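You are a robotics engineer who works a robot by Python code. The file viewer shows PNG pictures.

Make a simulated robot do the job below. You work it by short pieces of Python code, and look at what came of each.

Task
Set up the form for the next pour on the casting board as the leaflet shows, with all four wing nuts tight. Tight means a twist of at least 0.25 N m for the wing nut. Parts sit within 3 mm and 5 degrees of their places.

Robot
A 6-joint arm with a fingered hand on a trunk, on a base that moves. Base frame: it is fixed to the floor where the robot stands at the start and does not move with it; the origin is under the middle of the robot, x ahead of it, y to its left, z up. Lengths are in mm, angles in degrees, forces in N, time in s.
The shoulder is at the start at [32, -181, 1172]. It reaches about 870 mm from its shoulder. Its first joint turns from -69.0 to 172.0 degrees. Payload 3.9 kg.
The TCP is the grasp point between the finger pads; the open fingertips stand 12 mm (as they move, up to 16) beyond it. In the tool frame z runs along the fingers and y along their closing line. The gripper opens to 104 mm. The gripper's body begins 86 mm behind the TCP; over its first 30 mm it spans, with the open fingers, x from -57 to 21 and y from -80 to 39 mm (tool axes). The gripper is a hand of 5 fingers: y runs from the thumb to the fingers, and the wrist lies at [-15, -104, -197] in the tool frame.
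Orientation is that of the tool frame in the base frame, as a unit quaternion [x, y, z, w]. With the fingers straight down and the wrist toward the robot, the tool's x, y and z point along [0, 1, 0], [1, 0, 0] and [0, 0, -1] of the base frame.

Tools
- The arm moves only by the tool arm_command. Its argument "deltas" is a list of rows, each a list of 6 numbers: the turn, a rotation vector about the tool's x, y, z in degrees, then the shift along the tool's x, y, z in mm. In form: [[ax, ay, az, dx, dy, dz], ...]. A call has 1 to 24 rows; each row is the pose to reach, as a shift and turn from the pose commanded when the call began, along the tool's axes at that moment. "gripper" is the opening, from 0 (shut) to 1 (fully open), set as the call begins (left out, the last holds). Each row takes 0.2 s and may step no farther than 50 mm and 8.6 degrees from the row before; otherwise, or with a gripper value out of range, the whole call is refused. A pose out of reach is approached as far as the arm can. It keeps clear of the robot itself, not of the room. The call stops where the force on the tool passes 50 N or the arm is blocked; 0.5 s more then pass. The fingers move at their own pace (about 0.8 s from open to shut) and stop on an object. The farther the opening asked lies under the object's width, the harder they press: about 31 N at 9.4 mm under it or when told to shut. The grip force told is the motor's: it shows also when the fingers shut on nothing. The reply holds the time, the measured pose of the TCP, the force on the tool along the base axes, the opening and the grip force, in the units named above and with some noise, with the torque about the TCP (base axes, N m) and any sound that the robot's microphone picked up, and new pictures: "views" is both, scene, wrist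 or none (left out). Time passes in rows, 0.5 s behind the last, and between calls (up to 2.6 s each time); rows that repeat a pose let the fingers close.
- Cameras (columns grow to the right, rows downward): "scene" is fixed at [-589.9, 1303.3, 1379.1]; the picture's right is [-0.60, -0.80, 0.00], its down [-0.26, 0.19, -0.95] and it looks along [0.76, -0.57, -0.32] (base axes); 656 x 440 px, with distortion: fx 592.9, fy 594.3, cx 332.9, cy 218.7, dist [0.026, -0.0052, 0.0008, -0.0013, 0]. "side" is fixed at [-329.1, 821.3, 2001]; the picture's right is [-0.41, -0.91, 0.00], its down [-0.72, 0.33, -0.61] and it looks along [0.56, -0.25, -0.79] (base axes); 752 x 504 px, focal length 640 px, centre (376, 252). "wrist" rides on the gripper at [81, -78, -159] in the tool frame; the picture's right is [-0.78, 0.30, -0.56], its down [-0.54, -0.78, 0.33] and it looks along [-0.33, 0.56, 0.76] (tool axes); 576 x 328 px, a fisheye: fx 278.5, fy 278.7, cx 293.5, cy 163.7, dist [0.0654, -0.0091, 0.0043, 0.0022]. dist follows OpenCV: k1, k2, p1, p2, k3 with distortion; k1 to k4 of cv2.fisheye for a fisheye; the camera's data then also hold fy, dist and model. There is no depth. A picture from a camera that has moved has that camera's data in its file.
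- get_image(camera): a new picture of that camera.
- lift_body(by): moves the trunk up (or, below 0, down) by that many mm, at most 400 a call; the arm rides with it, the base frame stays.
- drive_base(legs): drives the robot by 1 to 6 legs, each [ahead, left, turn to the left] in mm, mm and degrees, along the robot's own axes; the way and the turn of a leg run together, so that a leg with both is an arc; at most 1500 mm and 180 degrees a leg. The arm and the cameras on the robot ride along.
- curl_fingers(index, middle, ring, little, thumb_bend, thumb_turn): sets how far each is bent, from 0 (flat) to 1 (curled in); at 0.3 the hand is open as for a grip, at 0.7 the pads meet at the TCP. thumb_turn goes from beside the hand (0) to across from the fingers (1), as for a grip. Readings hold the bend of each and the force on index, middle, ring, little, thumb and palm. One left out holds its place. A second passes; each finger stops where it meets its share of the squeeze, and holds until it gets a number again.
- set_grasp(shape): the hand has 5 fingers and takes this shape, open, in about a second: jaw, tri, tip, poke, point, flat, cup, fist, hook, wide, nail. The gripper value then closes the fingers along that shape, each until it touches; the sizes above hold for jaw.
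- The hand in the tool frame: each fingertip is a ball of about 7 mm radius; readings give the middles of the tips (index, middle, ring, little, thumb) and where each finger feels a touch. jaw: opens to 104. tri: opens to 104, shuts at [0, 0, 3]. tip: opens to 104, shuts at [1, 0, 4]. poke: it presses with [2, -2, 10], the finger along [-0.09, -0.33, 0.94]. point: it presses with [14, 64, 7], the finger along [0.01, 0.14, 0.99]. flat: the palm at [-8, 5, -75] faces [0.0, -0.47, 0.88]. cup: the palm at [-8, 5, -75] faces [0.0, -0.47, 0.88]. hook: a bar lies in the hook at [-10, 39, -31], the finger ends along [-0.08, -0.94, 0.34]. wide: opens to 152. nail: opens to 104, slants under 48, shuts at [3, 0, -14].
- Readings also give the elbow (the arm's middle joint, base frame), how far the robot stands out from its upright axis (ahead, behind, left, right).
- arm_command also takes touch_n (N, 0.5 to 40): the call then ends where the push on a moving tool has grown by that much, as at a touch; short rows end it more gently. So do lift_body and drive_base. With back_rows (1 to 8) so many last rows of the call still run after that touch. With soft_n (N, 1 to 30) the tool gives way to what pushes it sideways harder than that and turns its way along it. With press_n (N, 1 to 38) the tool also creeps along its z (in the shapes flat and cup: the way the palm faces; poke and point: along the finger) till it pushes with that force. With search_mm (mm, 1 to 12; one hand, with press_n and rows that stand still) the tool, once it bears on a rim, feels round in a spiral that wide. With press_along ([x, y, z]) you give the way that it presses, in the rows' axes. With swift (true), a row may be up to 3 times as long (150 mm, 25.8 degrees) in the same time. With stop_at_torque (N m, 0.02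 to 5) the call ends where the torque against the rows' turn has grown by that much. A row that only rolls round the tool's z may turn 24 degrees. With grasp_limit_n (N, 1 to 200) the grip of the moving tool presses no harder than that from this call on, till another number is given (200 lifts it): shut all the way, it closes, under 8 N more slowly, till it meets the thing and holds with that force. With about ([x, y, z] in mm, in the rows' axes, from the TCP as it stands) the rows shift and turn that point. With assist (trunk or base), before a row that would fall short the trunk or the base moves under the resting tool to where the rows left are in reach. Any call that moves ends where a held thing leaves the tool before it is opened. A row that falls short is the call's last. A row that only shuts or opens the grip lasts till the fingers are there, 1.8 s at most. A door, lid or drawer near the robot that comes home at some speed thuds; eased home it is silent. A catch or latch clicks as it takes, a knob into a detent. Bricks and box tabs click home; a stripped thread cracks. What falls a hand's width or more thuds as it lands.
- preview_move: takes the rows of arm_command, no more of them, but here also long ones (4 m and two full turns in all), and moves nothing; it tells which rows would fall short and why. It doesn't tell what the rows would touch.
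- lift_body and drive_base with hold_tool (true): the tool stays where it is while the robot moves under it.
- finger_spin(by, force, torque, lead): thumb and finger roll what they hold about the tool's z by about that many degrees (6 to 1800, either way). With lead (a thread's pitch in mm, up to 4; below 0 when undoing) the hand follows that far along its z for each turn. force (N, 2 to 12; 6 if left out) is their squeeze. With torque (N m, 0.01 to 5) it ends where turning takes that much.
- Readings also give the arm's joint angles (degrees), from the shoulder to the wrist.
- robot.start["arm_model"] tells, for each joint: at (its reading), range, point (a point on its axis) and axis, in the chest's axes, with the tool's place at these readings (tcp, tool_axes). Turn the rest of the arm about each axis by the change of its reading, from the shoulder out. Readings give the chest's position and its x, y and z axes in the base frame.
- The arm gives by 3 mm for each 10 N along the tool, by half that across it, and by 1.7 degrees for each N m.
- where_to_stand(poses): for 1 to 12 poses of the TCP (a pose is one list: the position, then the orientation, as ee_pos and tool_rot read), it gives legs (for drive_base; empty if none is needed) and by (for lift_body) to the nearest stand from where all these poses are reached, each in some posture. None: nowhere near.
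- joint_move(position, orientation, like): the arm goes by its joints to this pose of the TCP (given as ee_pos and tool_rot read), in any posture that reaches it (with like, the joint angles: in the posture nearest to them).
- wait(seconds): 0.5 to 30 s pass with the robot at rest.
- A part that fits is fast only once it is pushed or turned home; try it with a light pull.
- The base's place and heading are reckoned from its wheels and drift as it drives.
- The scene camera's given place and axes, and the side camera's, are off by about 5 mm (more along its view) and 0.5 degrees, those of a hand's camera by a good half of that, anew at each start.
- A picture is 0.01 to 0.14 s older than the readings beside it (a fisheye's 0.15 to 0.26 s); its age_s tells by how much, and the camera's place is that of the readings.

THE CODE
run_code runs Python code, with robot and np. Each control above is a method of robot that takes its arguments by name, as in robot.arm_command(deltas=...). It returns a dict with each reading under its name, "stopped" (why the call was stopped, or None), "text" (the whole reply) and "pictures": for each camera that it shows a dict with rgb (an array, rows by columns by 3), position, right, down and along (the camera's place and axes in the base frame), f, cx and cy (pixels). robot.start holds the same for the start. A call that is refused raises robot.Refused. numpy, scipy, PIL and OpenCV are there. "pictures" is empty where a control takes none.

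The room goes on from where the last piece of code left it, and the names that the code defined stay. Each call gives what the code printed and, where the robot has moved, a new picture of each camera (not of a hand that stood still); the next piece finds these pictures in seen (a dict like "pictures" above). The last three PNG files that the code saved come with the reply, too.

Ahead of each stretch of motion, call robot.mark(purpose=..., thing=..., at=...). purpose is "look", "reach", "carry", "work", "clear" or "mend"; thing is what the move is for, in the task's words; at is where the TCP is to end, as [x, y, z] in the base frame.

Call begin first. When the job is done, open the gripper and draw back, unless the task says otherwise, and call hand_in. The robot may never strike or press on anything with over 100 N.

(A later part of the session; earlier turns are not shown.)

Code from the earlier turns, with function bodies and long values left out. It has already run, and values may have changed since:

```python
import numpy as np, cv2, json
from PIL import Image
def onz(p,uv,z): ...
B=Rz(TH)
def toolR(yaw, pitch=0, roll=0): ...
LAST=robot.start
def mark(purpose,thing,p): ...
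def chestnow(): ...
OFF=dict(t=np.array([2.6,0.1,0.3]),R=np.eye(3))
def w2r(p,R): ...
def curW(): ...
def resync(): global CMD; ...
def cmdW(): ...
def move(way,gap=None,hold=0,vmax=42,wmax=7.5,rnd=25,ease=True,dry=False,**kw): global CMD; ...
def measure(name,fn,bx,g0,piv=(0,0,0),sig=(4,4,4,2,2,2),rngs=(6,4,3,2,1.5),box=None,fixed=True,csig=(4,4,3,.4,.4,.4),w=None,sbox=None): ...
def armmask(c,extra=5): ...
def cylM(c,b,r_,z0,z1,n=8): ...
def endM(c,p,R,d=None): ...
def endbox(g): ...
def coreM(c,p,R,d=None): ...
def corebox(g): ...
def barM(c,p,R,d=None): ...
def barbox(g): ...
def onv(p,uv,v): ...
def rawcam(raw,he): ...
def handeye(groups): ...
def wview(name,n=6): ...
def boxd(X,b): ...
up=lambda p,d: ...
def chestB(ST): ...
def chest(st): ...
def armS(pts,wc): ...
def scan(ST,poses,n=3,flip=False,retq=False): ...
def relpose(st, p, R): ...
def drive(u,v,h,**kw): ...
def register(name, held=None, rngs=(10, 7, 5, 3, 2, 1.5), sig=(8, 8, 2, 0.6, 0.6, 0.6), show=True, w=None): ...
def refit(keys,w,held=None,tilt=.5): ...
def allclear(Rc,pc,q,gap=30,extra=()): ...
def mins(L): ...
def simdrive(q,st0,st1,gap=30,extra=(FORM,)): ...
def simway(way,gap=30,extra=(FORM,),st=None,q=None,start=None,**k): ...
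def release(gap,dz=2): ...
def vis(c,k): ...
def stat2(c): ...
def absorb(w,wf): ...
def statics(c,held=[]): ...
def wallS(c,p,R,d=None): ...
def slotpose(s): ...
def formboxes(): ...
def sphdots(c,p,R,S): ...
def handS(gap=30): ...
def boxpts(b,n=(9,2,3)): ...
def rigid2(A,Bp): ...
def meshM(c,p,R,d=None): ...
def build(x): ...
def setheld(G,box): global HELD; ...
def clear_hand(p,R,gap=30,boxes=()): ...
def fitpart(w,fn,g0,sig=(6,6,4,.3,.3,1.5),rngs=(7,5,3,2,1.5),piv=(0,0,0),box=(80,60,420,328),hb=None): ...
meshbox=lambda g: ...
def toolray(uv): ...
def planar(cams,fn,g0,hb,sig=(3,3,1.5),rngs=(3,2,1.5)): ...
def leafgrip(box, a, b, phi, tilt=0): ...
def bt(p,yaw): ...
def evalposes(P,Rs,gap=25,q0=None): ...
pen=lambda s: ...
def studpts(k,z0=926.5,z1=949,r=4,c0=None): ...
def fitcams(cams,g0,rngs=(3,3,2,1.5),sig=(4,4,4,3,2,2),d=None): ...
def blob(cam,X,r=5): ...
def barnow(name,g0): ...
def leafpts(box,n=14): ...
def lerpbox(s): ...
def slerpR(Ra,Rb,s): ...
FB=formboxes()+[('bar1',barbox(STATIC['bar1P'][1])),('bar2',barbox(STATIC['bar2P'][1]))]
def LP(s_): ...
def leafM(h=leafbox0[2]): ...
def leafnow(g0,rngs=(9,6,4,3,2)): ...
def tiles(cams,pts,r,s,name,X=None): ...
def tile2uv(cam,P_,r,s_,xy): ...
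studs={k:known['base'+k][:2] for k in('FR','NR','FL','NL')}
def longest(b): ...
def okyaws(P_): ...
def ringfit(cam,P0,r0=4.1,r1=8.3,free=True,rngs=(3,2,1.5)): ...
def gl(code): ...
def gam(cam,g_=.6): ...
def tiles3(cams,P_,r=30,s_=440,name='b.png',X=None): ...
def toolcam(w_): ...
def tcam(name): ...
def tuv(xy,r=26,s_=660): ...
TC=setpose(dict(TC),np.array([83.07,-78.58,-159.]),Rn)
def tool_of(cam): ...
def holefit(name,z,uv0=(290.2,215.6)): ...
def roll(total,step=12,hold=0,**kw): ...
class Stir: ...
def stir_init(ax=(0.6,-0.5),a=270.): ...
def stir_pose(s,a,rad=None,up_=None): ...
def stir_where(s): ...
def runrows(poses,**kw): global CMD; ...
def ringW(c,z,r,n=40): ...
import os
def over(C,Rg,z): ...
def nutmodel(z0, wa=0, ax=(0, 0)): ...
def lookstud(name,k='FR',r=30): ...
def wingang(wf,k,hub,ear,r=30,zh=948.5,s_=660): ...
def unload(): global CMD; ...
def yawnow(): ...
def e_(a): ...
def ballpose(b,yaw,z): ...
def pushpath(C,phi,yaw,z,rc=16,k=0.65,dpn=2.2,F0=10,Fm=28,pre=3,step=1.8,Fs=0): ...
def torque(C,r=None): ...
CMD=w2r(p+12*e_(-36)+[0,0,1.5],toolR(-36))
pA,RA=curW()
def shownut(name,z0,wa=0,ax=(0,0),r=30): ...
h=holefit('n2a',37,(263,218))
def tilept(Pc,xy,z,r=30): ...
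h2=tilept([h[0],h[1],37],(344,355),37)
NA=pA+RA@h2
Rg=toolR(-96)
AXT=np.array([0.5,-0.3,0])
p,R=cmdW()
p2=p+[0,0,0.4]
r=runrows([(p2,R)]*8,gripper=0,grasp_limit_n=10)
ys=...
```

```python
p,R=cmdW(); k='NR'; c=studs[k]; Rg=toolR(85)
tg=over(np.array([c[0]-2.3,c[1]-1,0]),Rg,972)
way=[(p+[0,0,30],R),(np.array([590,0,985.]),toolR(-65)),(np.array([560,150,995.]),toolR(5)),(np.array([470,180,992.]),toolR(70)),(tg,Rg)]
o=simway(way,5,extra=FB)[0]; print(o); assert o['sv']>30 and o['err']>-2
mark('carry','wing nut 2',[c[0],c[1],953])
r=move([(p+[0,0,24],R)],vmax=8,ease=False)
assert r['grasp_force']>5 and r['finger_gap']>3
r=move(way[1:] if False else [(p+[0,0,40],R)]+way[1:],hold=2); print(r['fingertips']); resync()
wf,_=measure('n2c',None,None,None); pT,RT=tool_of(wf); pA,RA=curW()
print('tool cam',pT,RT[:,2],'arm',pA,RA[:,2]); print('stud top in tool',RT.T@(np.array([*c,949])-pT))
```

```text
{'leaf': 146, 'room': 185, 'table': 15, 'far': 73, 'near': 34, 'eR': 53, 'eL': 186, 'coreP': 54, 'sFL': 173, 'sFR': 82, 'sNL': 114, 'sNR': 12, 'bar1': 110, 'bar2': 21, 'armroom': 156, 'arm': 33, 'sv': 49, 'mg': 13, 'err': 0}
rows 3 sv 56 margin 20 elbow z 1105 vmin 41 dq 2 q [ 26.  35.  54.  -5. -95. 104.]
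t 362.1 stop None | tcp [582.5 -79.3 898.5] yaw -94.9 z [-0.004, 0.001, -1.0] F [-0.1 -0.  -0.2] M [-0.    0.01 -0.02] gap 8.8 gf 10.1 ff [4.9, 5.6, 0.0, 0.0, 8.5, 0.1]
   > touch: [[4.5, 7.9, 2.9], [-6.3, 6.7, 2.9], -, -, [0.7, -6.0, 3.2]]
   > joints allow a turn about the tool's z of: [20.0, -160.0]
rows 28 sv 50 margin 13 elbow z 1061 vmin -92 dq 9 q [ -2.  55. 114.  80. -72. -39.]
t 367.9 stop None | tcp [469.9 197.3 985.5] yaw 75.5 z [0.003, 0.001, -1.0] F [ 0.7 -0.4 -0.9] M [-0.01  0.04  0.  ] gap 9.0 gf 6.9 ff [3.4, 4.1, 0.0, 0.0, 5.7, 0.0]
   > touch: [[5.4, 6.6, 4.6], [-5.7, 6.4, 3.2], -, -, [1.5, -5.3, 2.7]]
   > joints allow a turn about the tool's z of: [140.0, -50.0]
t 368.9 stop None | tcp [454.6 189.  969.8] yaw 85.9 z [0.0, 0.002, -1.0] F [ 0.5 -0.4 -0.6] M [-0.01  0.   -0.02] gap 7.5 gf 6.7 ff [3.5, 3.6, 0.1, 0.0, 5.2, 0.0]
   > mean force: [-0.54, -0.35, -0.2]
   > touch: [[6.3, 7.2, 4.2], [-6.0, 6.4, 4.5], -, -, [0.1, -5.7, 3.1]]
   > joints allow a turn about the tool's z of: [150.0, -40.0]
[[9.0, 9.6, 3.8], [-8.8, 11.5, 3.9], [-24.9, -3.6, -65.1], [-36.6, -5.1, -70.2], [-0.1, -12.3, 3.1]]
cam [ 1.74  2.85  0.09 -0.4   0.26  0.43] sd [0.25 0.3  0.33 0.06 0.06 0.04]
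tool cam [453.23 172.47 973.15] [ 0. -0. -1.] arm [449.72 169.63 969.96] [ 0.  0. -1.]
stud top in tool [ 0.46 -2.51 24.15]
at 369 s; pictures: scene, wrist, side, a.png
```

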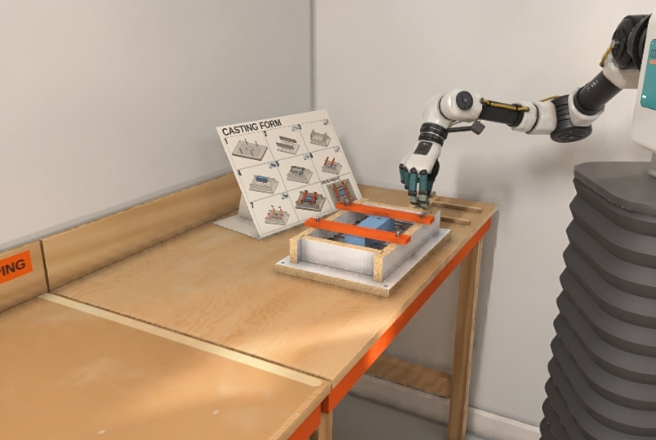

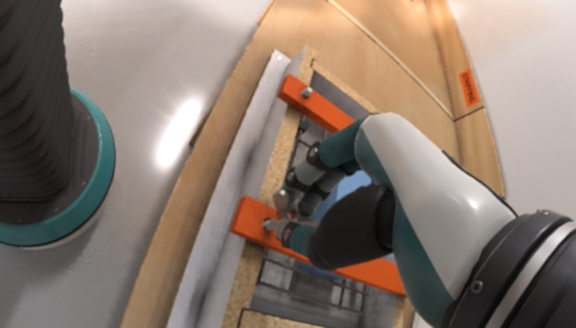

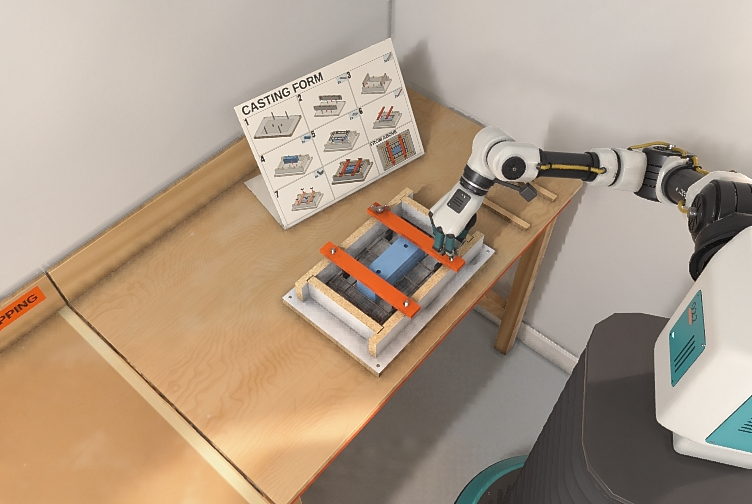

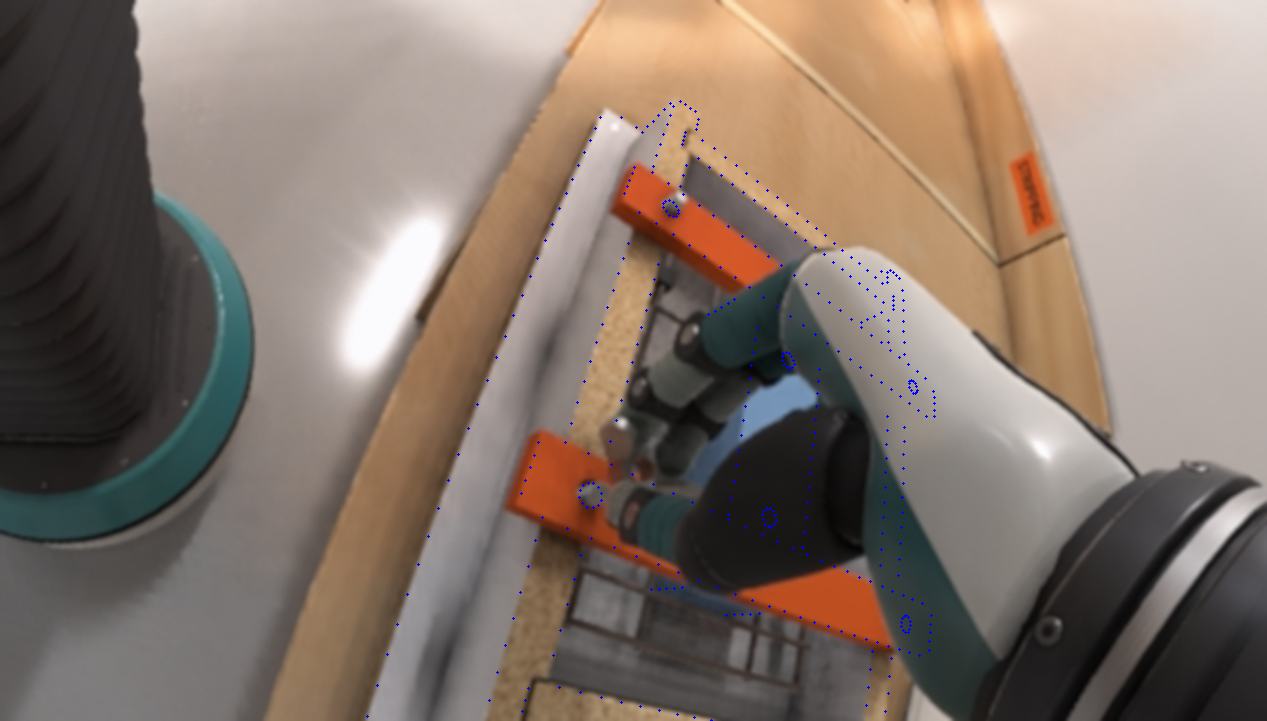

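```python
sT=RT.T@(np.array([*c,949])-pT)
def showboth(name,z0,wa,ax,sT,r=30):
    cam=tcam(name); Pc=np.array([0,0,8.]); t=np.arange(16)*2*np.pi/16; st=sT+np.stack([4*np.cos(t),4*np.sin(t),0*t],1)
    tiles([cam],[Pc],r,660,'t.png',nutmodel(z0,wa,ax)+[(st,(0,0,255))]); a=np.array(Image.open('t.png'))
    tiles([cam],[Pc],r,660,'t.png'); b=np.array(Image.open('t.png')); os.remove('t.png'); b=(255*(b/255.)**.7).astype(np.uint8); Image.fromarray(np.hstack([a,b])).save('b.png')
showboth('n2c',1,0,(0.5,-0.3),sT)
def circ3(T):
    T=np.array(T)[[0,1,4],:2]; A=2*(T[1:]-T[0]); b=(T[1:]**2).sum(1)-(T[0]**2).sum(); x=np.linalg.solve(A,b); return x,np.linalg.norm(T[0]-x)
print(circ3(LAST['fingertips'])); print(holefit('n2c',1.0))
cam=tcam('n1s'); tiles([cam],[np.array([0,0,8.])],30,660,'a.png',nutmodel(1,17,(0.7,-0.9)))
```

```text
(array([-0.93,  0.89]), np.float64(13.212354882555704))
[1.19 0.18 1.  ]
at 369 s; pictures: b.png, a.png
```

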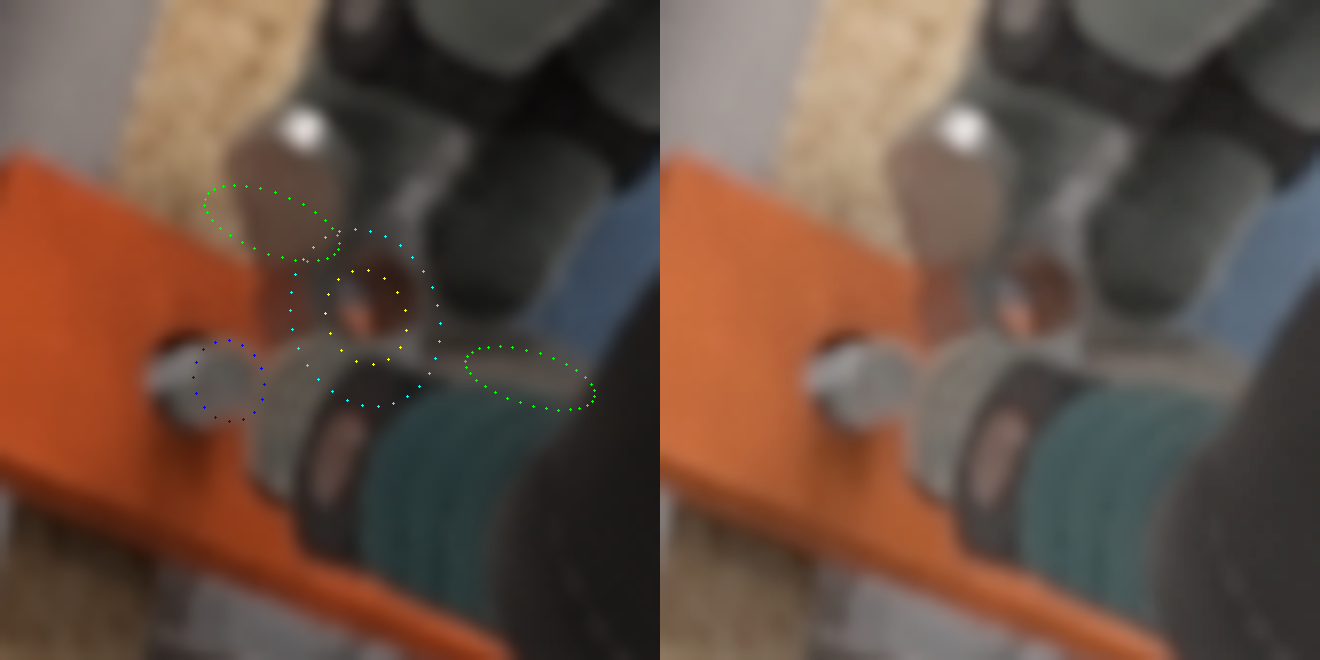

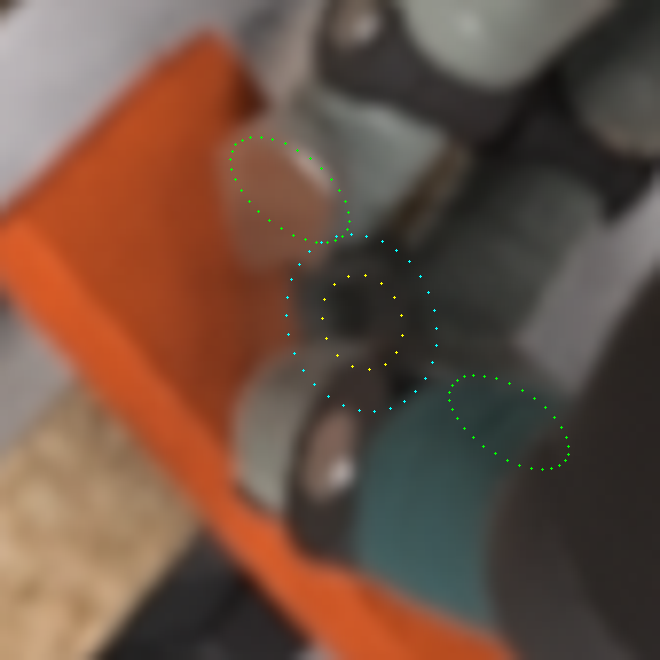

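```python
hh=tilept([0,0,8],(376,296),1.0); print(hh, tilept([0,0,8],(376,296),-.5))
def nutmodel(z0,wa=0,ax=(0,0),bot=True):
    t=np.arange(30)*2*np.pi/30; e=np.array([np.cos(np.radians(wa)),np.sin(np.radians(wa)),0]); o=np.array([ax[0],ax[1],z0])
    top=o+np.stack([7.5*np.cos(t),7.5*np.sin(t),0*t],1); hole=o+np.stack([4.3*np.cos(t),4.3*np.sin(t),0*t],1)[::2]
    ears=np.vstack([o+s*e*(14.8+6.3*np.cos(t))[:,None]+np.outer(-5.5+6.5*np.sin(t),[0,0,1]) for s in (1,-1)])
    b=o+np.stack([8*np.cos(t),8*np.sin(t),0*t+10],1); hb=o+np.stack([4.3*np.cos(t),4.3*np.sin(t),0*t+10],1)[::2]
    return [(top,(0,255,255)),(hole,(255,255,0)),(ears,(0,255,0)),(b,(255,0,255)),(hb,(255,255,255))]
showboth('n2c',1,9,hh[:2],sT,r=26)
shownut_=lambda name,z0,wa,ax: tiles([tcam(name)],[np.array([0,0,8.])],26,660,'a.png',nutmodel(z0,wa,ax))
shownut_('n2b',-1,0,(0.4,-0.8))
```

```text
[0.32 2.   1.  ] [ 1.1   1.24 -0.5 ]
at 369 s; pictures: b.png, a.png
```

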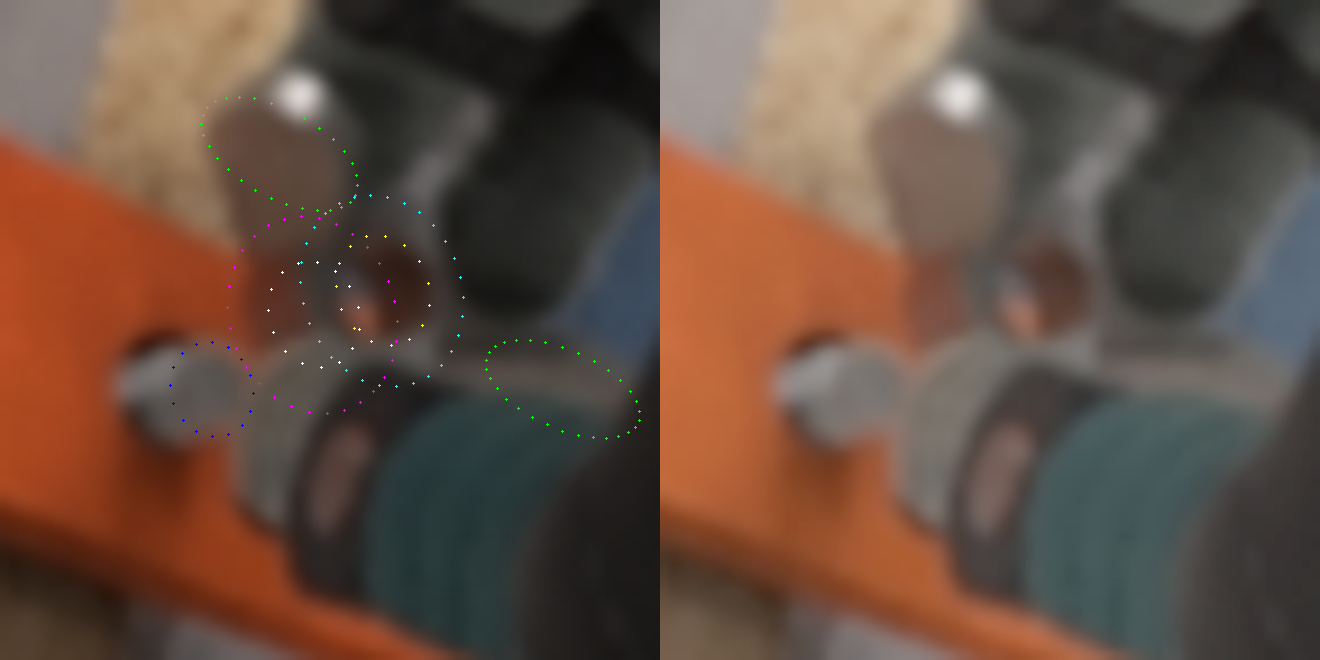

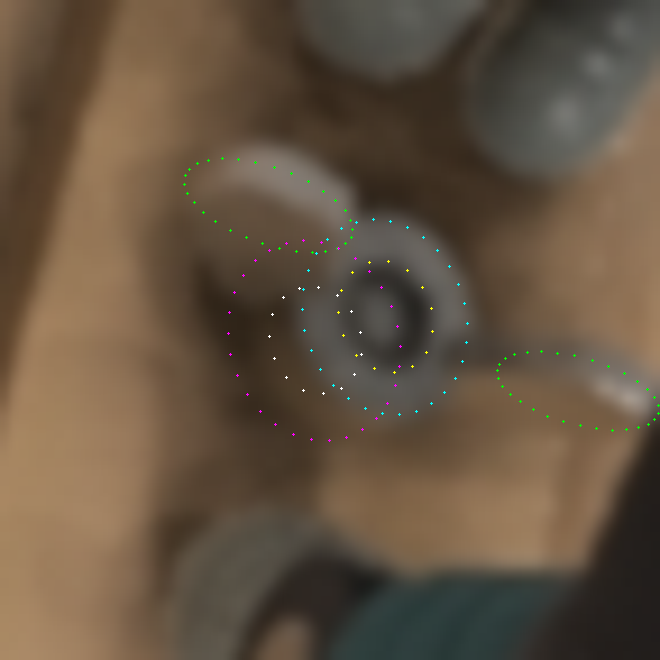

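```python
nb=np.array([0.4,1.0,11.0]); p,R=cmdW()
d=np.array([0.9,-2.6,24.15])-nb-[0,0,3.5]
r=move([(p+R@d,R)],vmax=6,ease=False,hold=2)
wf,_=measure('n2d',None,None,None); pT,RT=tool_of(wf); pA,RA=curW()
print('tool cam',pT,RT[:,2],'arm',pA,RA[:,2]); sT=RT.T@(np.array([*c,949])-pT); print('stud top in tool',sT, circ3(r['fingertips']))
showboth('n2d',0.3,9,(0.7,1.6),sT,r=26)
```

```text
rows 4 sv 52 margin 31 elbow z 1144 vmin -92 dq 1 q [ -3.  55. 113.  79. -71. -40.]
t 369.7 stop None | tcp [454.9 186.2 961.3] yaw 85.8 z [0.001, 0.002, -1.0] F [-0.7  0.7 -0.3] M [ 0.01 -0.    0.01] gap 8.9 gf 6.6 ff [3.9, 3.9, 0.1, 0.0, 5.6, 0.0]
   > mean force: [0.46, 0.08, -0.24]
   > touch: [[6.3, 6.8, 3.0], [-6.2, 7.4, 3.5], -, -, [0.4, -6.6, 3.0]]
   > joints allow a turn about the tool's z of: [150.0, -40.0]
cam [ 2.53  2.8   1.25 -0.23  0.07  0.49] sd [0.24 0.27 0.31 0.06 0.06 0.03]
tool cam [452.65 168.54 963.15] [ 0. -0. -1.] arm [449.93 166.86 961.46] [ 0.  0. -1.]
stud top in tool [ 0.21  1.45 14.15] (array([-0.39,  1.08]), np.float64(13.387975192463838))
at 370 s; pictures: scene, wrist, side, a.png, b.png
```

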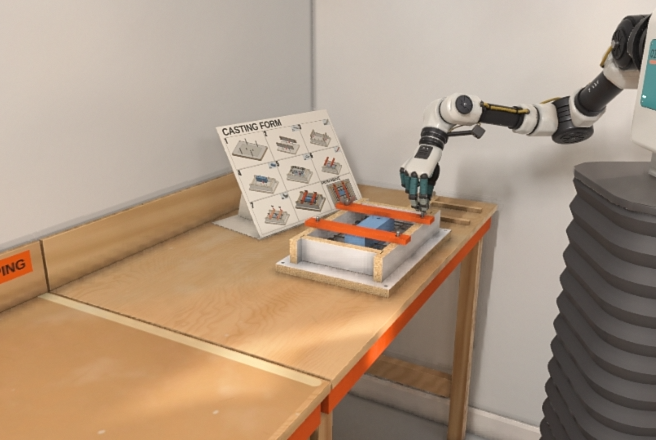

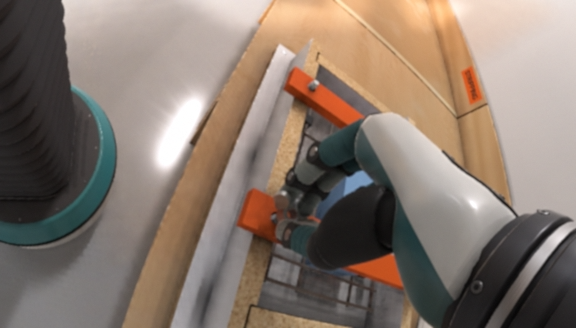

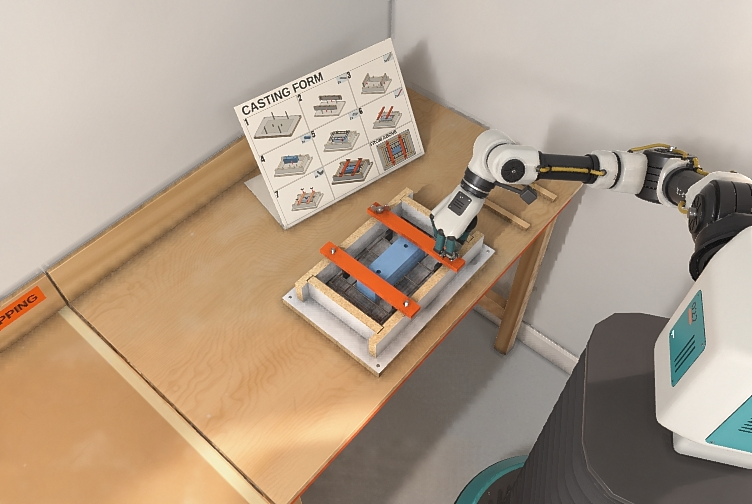

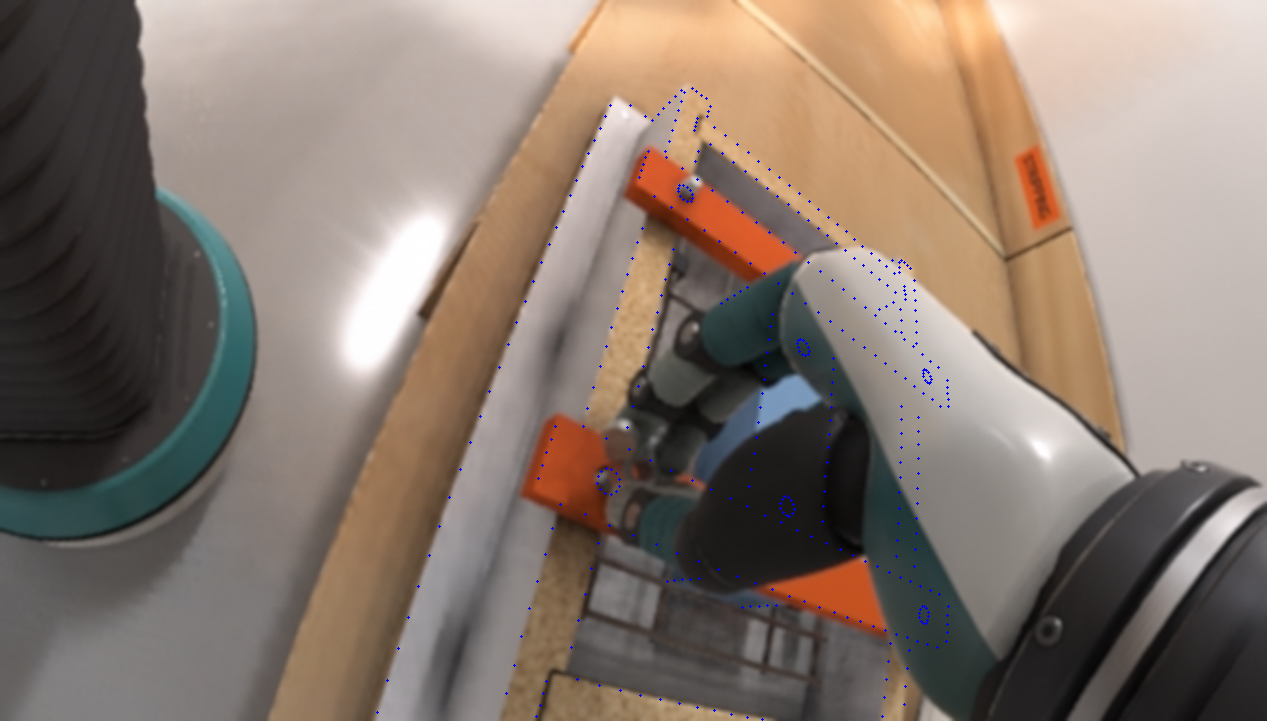

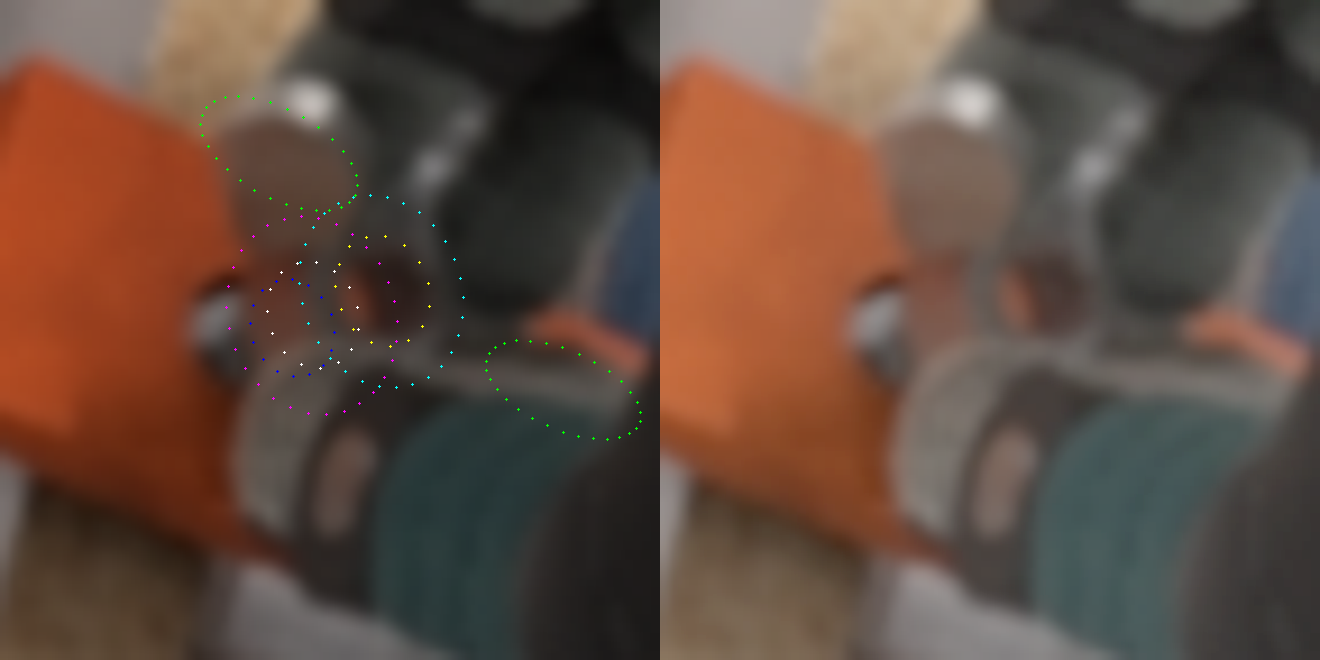

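```python
p,R=cmdW(); z0=curW()[0][2]
r=move([(p+R@np.array([0,0.2,12]),R)],vmax=1.2,ease=False,touch_n=2)
print('went down',z0-curW()[0][2])
wf,_=measure('n2e',None,None,None); pT,RT=tool_of(wf); pA,RA=curW()
print('tool cam',pT,RT[:,2],'arm',pA,RA[:,2]); sT=RT.T@(np.array([*c,949])-pT); print('stud top in tool',sT, circ3(r['fingertips']))
showboth('n2e',0.3,9,(0.7,1.6),sT,r=26); os.remove('a.png')
```

```text
rows 11 sv 53 margin 31 elbow z 1133 vmin -91 dq 1 q [ -3.  53. 112.  77. -72. -41.]
t 372.5 stop stopped in row 11: the force on the tool changed by as much as was asked; the commanded pose now lies on the row's line, as far along as the tool got | tcp [453.9 185.8 952.4] yaw 85.8 z [0.001, 0.004, -1.0] F [-0.3  0.5  1.7] M [ 0.01  0.   -0.03] gap 6.3 gf 9.2 ff [5.2, 4.3, 0.0, 0.1, 7.6, 0.0]
   > touch: [[7.6, 6.7, 4.3], [-5.7, 5.8, 3.1], -, -, [0.7, -6.2, 2.7]]
   > joints allow a turn about the tool's z of: [160.0, -40.0]
   > stopped in row 11: the force on the tool changed by as much as was asked; the commanded pose now lies on the row's line, as far along as the tool got
went down 8.900506699492553
cam [ 3.31  3.55  2.35 -0.35  0.14  0.51] sd [0.24 0.27 0.3  0.06 0.05 0.04]
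tool cam [452.8  168.37 954.05] [ 0. -0. -1.] arm [449.   166.53 952.56] [ 0.  0. -1.]
stud top in tool [0.37 1.61 5.05] (array([0.01, 0.86]), np.float64(12.76087158908057))
at 372 s; pictures: scene, wrist, side, b.png
```

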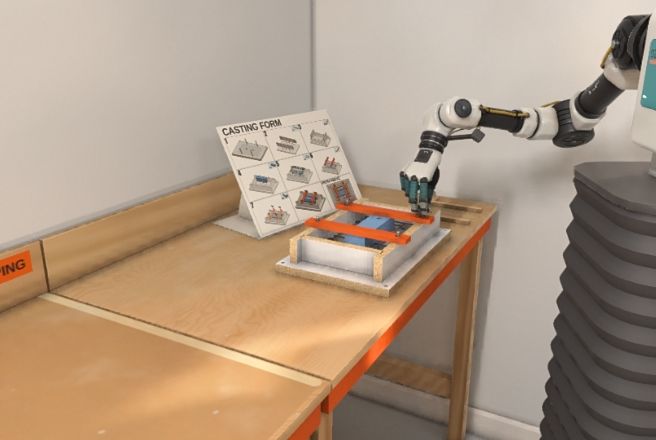

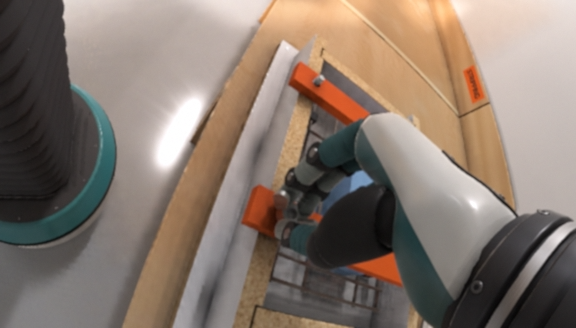

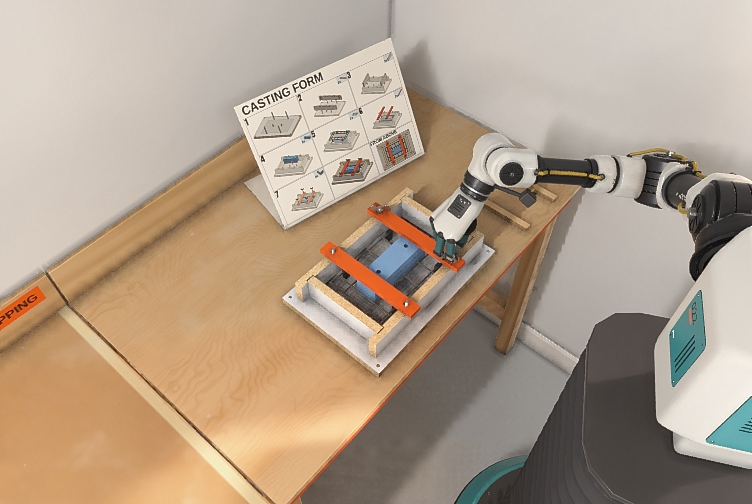

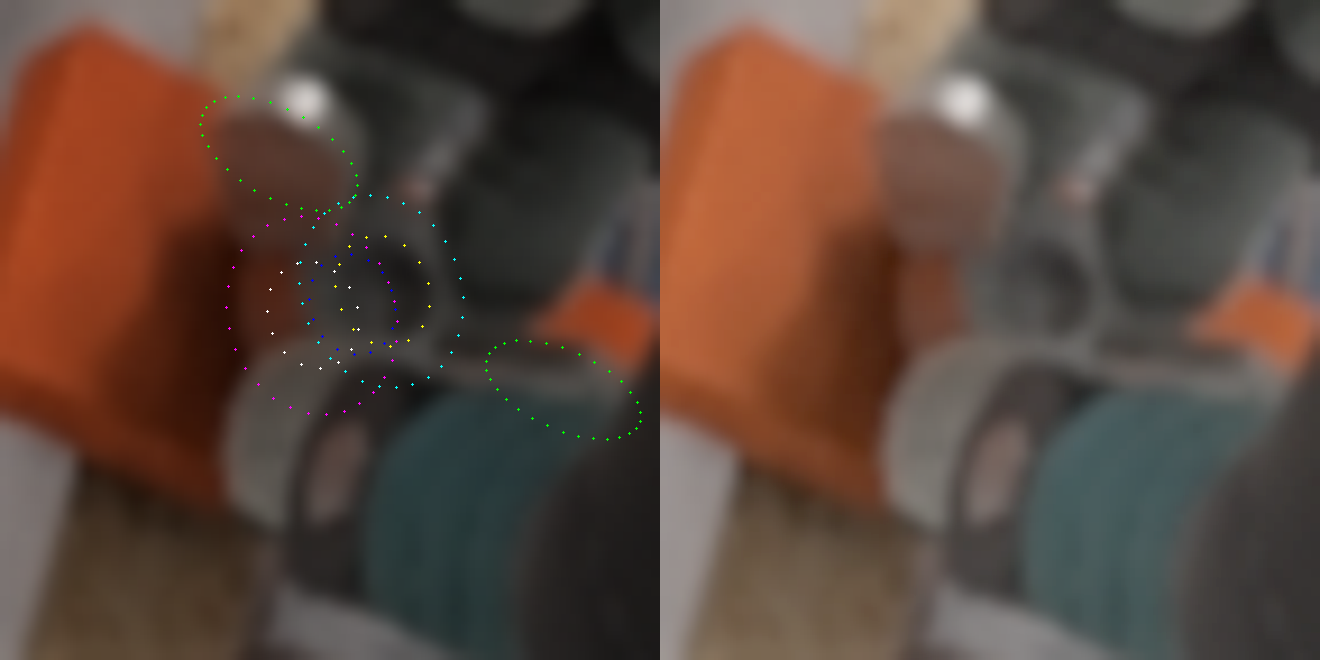

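```python
mark('work','wing nut 2: start it on its thread',curW()[0])
r=roll(120,step=12,press_n=2,soft_n=3,stop_at_torque=.15,hold=1)
wf,_=measure('n2f',None,None,None); pT,RT=tool_of(wf); pA,RA=curW()
print('tool cam',pT,RT[:,2],'arm',pA,RA[:,2],yawnow()); sT=RT.T@(np.array([*c,949])-pT); print('stud top in tool',sT, circ3(r['fingertips']))
showboth('n2f',0.3,9,sT[:2],sT,r=26); os.remove('a.png')
```

```text
rows 10 sv 47 margin 17 elbow z 1008 vmin -107 dq 16 q [  4.   3. 114. -29. -98.  54.]
t 375.1 stop None | tcp [453.4 187.3 952.3] yaw -34.3 z [0.0, 0.006, -1.0] F [-0.9  3.2  0.8] M [-0.01  0.03  0.03] gap 7.6 gf 9.4 ff [6.5, 4.0, 0.0, 0.0, 9.5, 0.1]
   > touch: [[5.0, 7.6, 3.2], [-5.6, 4.2, 3.4], -, -, [1.5, -7.1, 3.5]]
   > joints allow a turn about the tool's z of: [40.0, -160.0]
cam [ 4.52  3.01  2.01 -0.3   0.24  0.04] sd [0.17 0.18 0.13 0.04 0.05 0.04]
tool cam [451.61 170.97 953.59] [-0.  0. -1.] arm [448.49 168.   952.46] [ 0.    0.01 -1.  ] -35.37310003033442
stud top in tool [-0.22  1.4   4.58] (array([-0.05,  0.84]), np.float64(12.743190547325412))
at 375 s; pictures: scene, wrist, side, b.png
```

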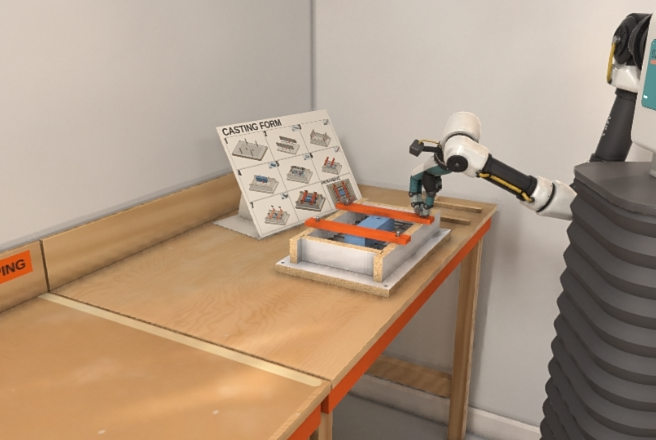

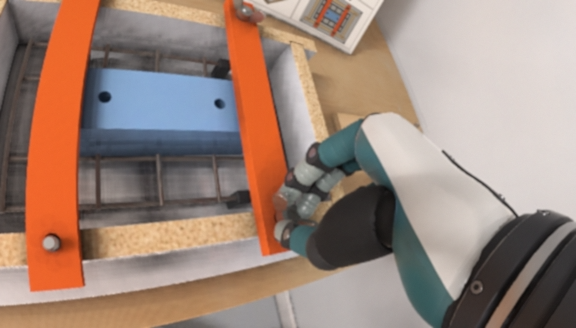

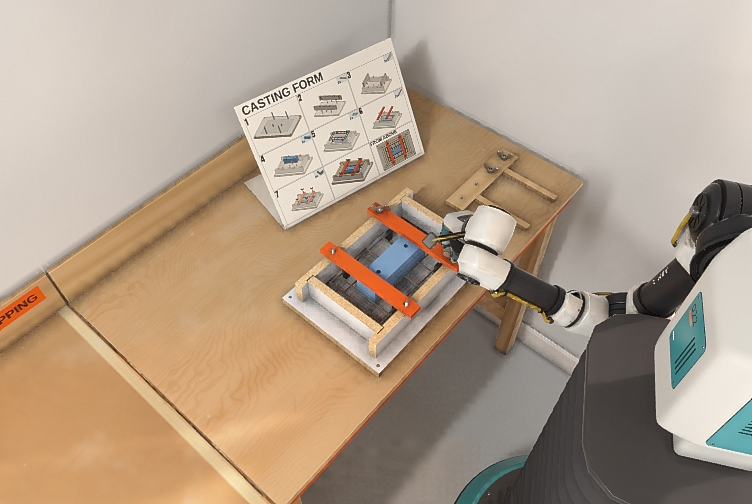

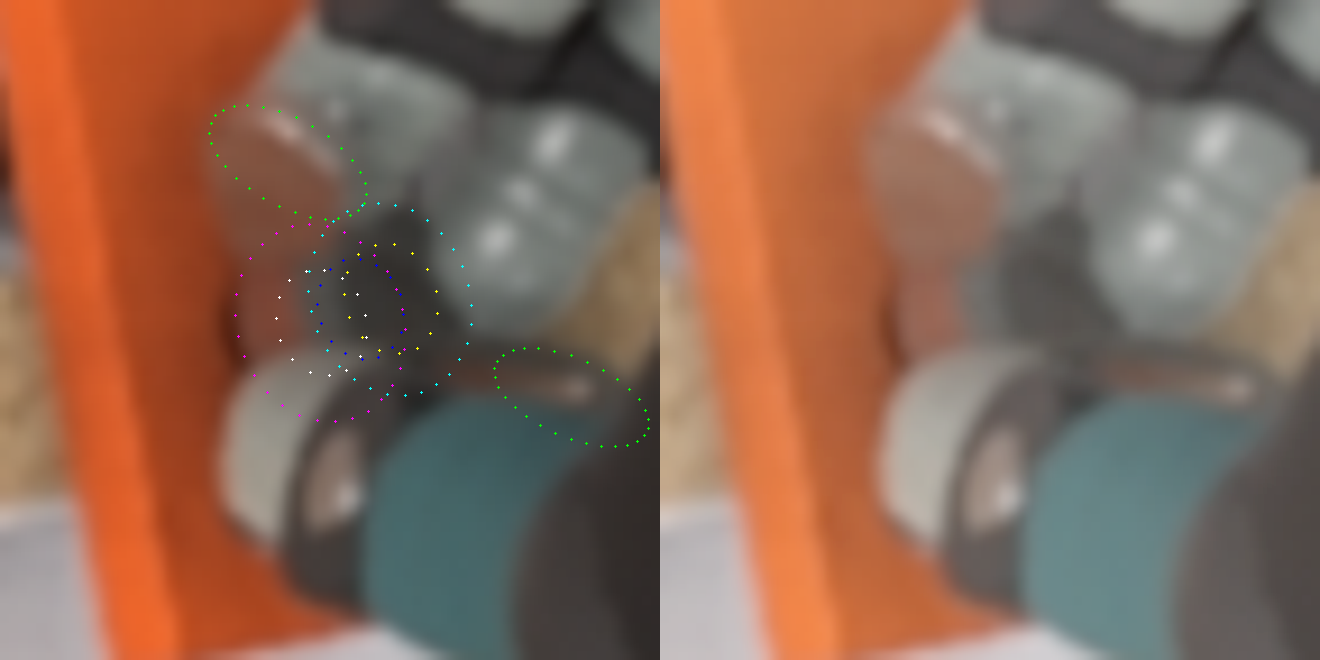

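```python
def start_stir(ax,up_=7.7,k=0.4):
    global CMD
    p,R=curW(); F=OFF['R']@B.T@np.array(LAST['wrist_force']); C_=p+R@np.array([ax[0],ax[1],0])
    p=p-np.array([F[0],F[1],0])*k; CMD=w2r(p,R)
    s=stir_init(); s.C=C_; s.rad=17.5; s.up=up_; s.a0=262; s.R=toolR(yawnow())
    return s,[(p,R),(p+[0,0,3],R),stir_pose(s,282,25,up_-1),stir_pose(s,302,20),stir_pose(s,330)]+[stir_pose(s,a) for a in np.arange(360,360+30*19,30)]
S2,poses=start_stir((0.2,0.9))
mark('work','wing nut 2: spin it down its stud',poses[-1][0])
r=runrows(poses,gripper=44/104,grasp_limit_n=200); print(r['fingertips'],r.get('touch')); print(stir_where(S2))
wf=lookstud('n2g','NR')
```

```text
rows 24 sv 78 margin 15 elbow z 1009 vmin 94 dq 2 q [  3.  12. 115. -21. -99.  58.]
t 381.2 stop None | tcp [470.4 155.6 956.6] yaw -34.1 z [-0.003, -0.005, -1.0] F [ 1.9 -1.3  1. ] M [ 0.03  0.03 -0.03] gap 41.2 gf 0.2 ff [0.0, 0.1, 0.1, 0.1, 2.2, 0.1]
   > touch: [-, -, -, -, [0.5, -34.8, -3.0]]
   > joints allow a turn about the tool's z of: [30.0, -160.0]
[[9.4, 29.2, 4.0], [-7.9, 28.4, 3.7], [-25.3, -8.1, -55.6], [-36.0, -7.7, -62.1], [-3.0, -26.0, 2.0]] [None, None, None, None, [0.5, -34.8, -3.0]]
(np.float64(173.11519674854836), np.float64(17.006829233673624), np.float64(4.291846552072911))
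cam [ 5.05  1.92  2.54 -0.37  0.24  0.35] sd [0.17 0.2  0.12 0.04 0.05 0.04]
tool [467.09 138.88 959.06] -35.7478614382879 arm [464.92 135.97 956.79]
at 382 s; pictures: scene, wrist, side, a.png, b.png
```

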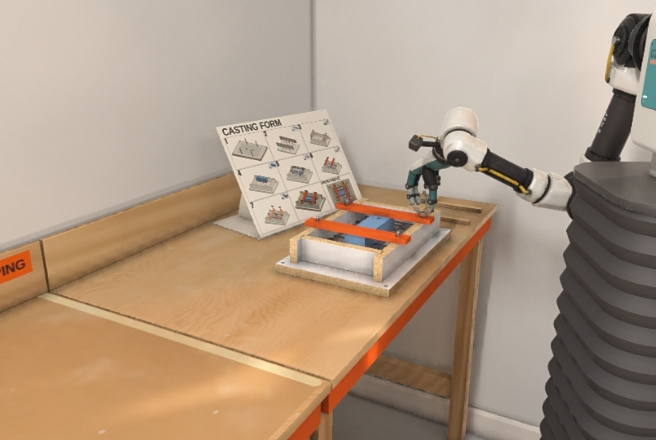

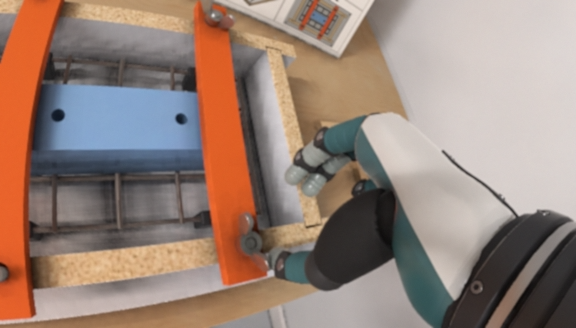

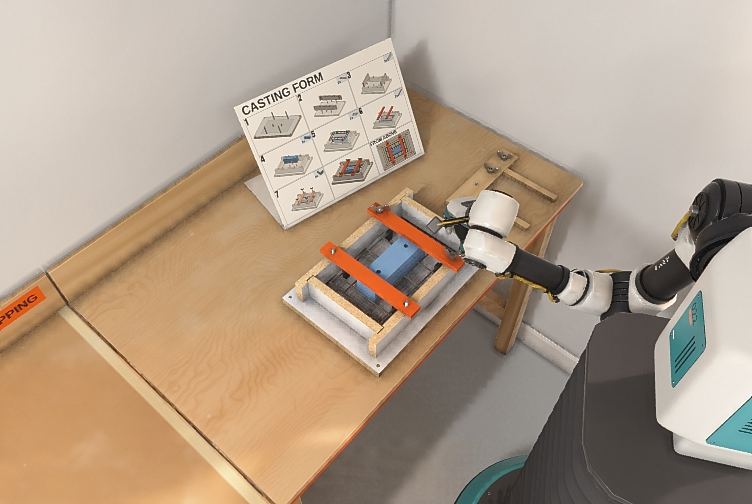

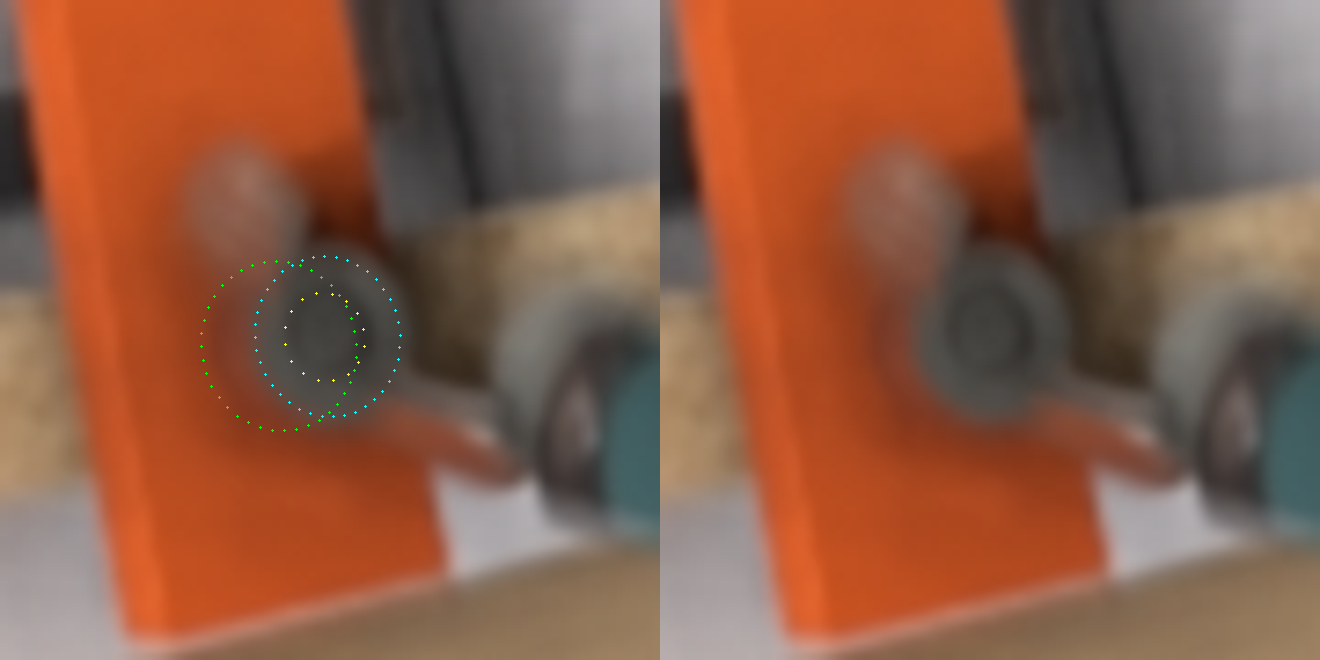

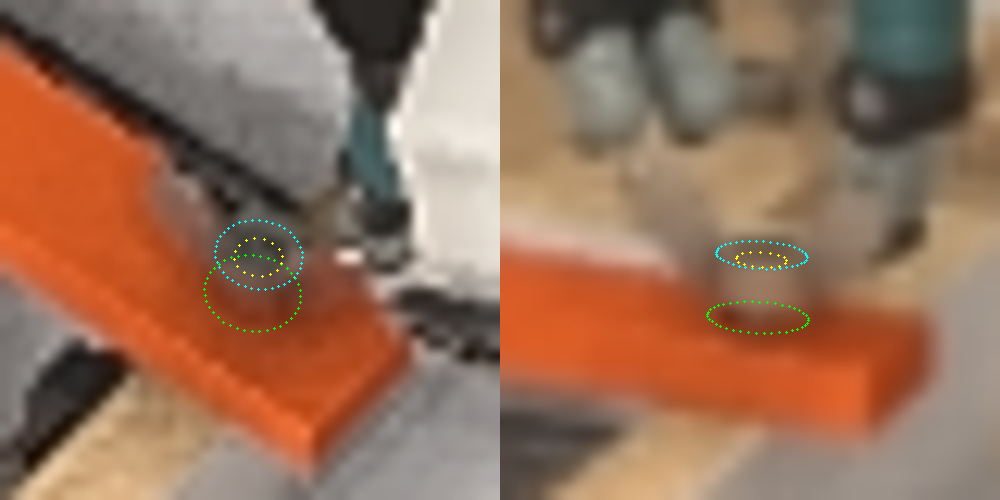

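```python
S2.up+=0.7
poses=[stir_pose(S2,a) for a in np.arange(930,1321,30)]
mark('work','wing nut 2: spin it down its stud',stir_pose(S2,1680)[0])
r=runrows(poses); print(stir_where(S2))
assert np.linalg.norm(r['wrist_force'])<6
CMD2=[stir_pose(S2,a) for a in np.arange(1350,1350+30*24,30)]
r=runrows(CMD2,touch_n=8); print(r['fingertips'],r.get('touch')); print(stir_where(S2)); torque(S2.C)
wf=lookstud('n2h','NR')
```

```text
rows 14 sv 79 margin 16 elbow z 1011 vmin 95 dq 2 q [  4.   8. 114. -25. -99.  56.]
t 385.6 stop None | tcp [460.7 172.  956.5] yaw -34.0 z [-0.002, -0.007, -1.0] F [-0.5 -2.3  0.3] M [ 0.01 -0.02  0.05] gap 44.6 gf 0.1 ff [0.0, 0.1, 0.0, 0.1, 1.8, 0.0]
   > touch: [-, -, -, -, [1.7, -33.3, 1.0]]
   > joints allow a turn about the tool's z of: [30.0, -160.0]
(np.float64(239.85360547813283), np.float64(17.70851112927898), np.float64(4.130307445331141))
rows 24 sv 79 margin 16 elbow z 1011 vmin 94 dq 2 q [  3.   8. 114. -25. -99.  56.]
t 391.6 stop stopped in row 15: the force on the tool changed by as much as was asked; the commanded pose now lies on the row's line, as far along as the tool got | tcp [469.9 183.5 953.1] yaw -33.8 z [-0.008, -0.008, -1.0] F [-6.1 -5.3  0.9] M [0.03 0.02 0.22] gap 45.3 gf 0.1 ff [0.1, 0.0, 0.0, 0.0, 7.0, 0.0]
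   > touch: [-, -, -, -, [4.2, -28.8, 2.4]]
   > joints allow a turn about the tool's z of: [40.0, -160.0]
   > stopped in row 15: the force on the tool changed by as much as was asked; the commanded pose now lies on the row's line, as far along as the tool got
[[9.4, 29.2, 4.0], [-7.9, 28.4, 3.7], [-25.3, -8.1, -55.6], [-36.0, -7.7, -62.1], [-0.1, -32.5, 2.8]] [None, None, None, None, [4.2, -28.8, 2.4]]
(np.float64(292.0924894999015), np.float64(15.211788317535117), np.float64(0.8438464986553527))
F [-6.2 -5.2  0.9] torque by sensor 0.115 by thumb lever 0.149 thumb rho 18.5 ang 127.1 z 950.5 thumb in tool [-0.1, -32.5, 2.8]
cam [ 5.31  2.87  2.49 -0.46  0.15  0.2 ] sd [0.17 0.16 0.14 0.04 0.04 0.04]
tool [466.14 166.73 955.88] -35.305868986362455 arm [464.95 163.88 953.27]
at 392 s; pictures: scene, wrist, side, a.png, b.png
```

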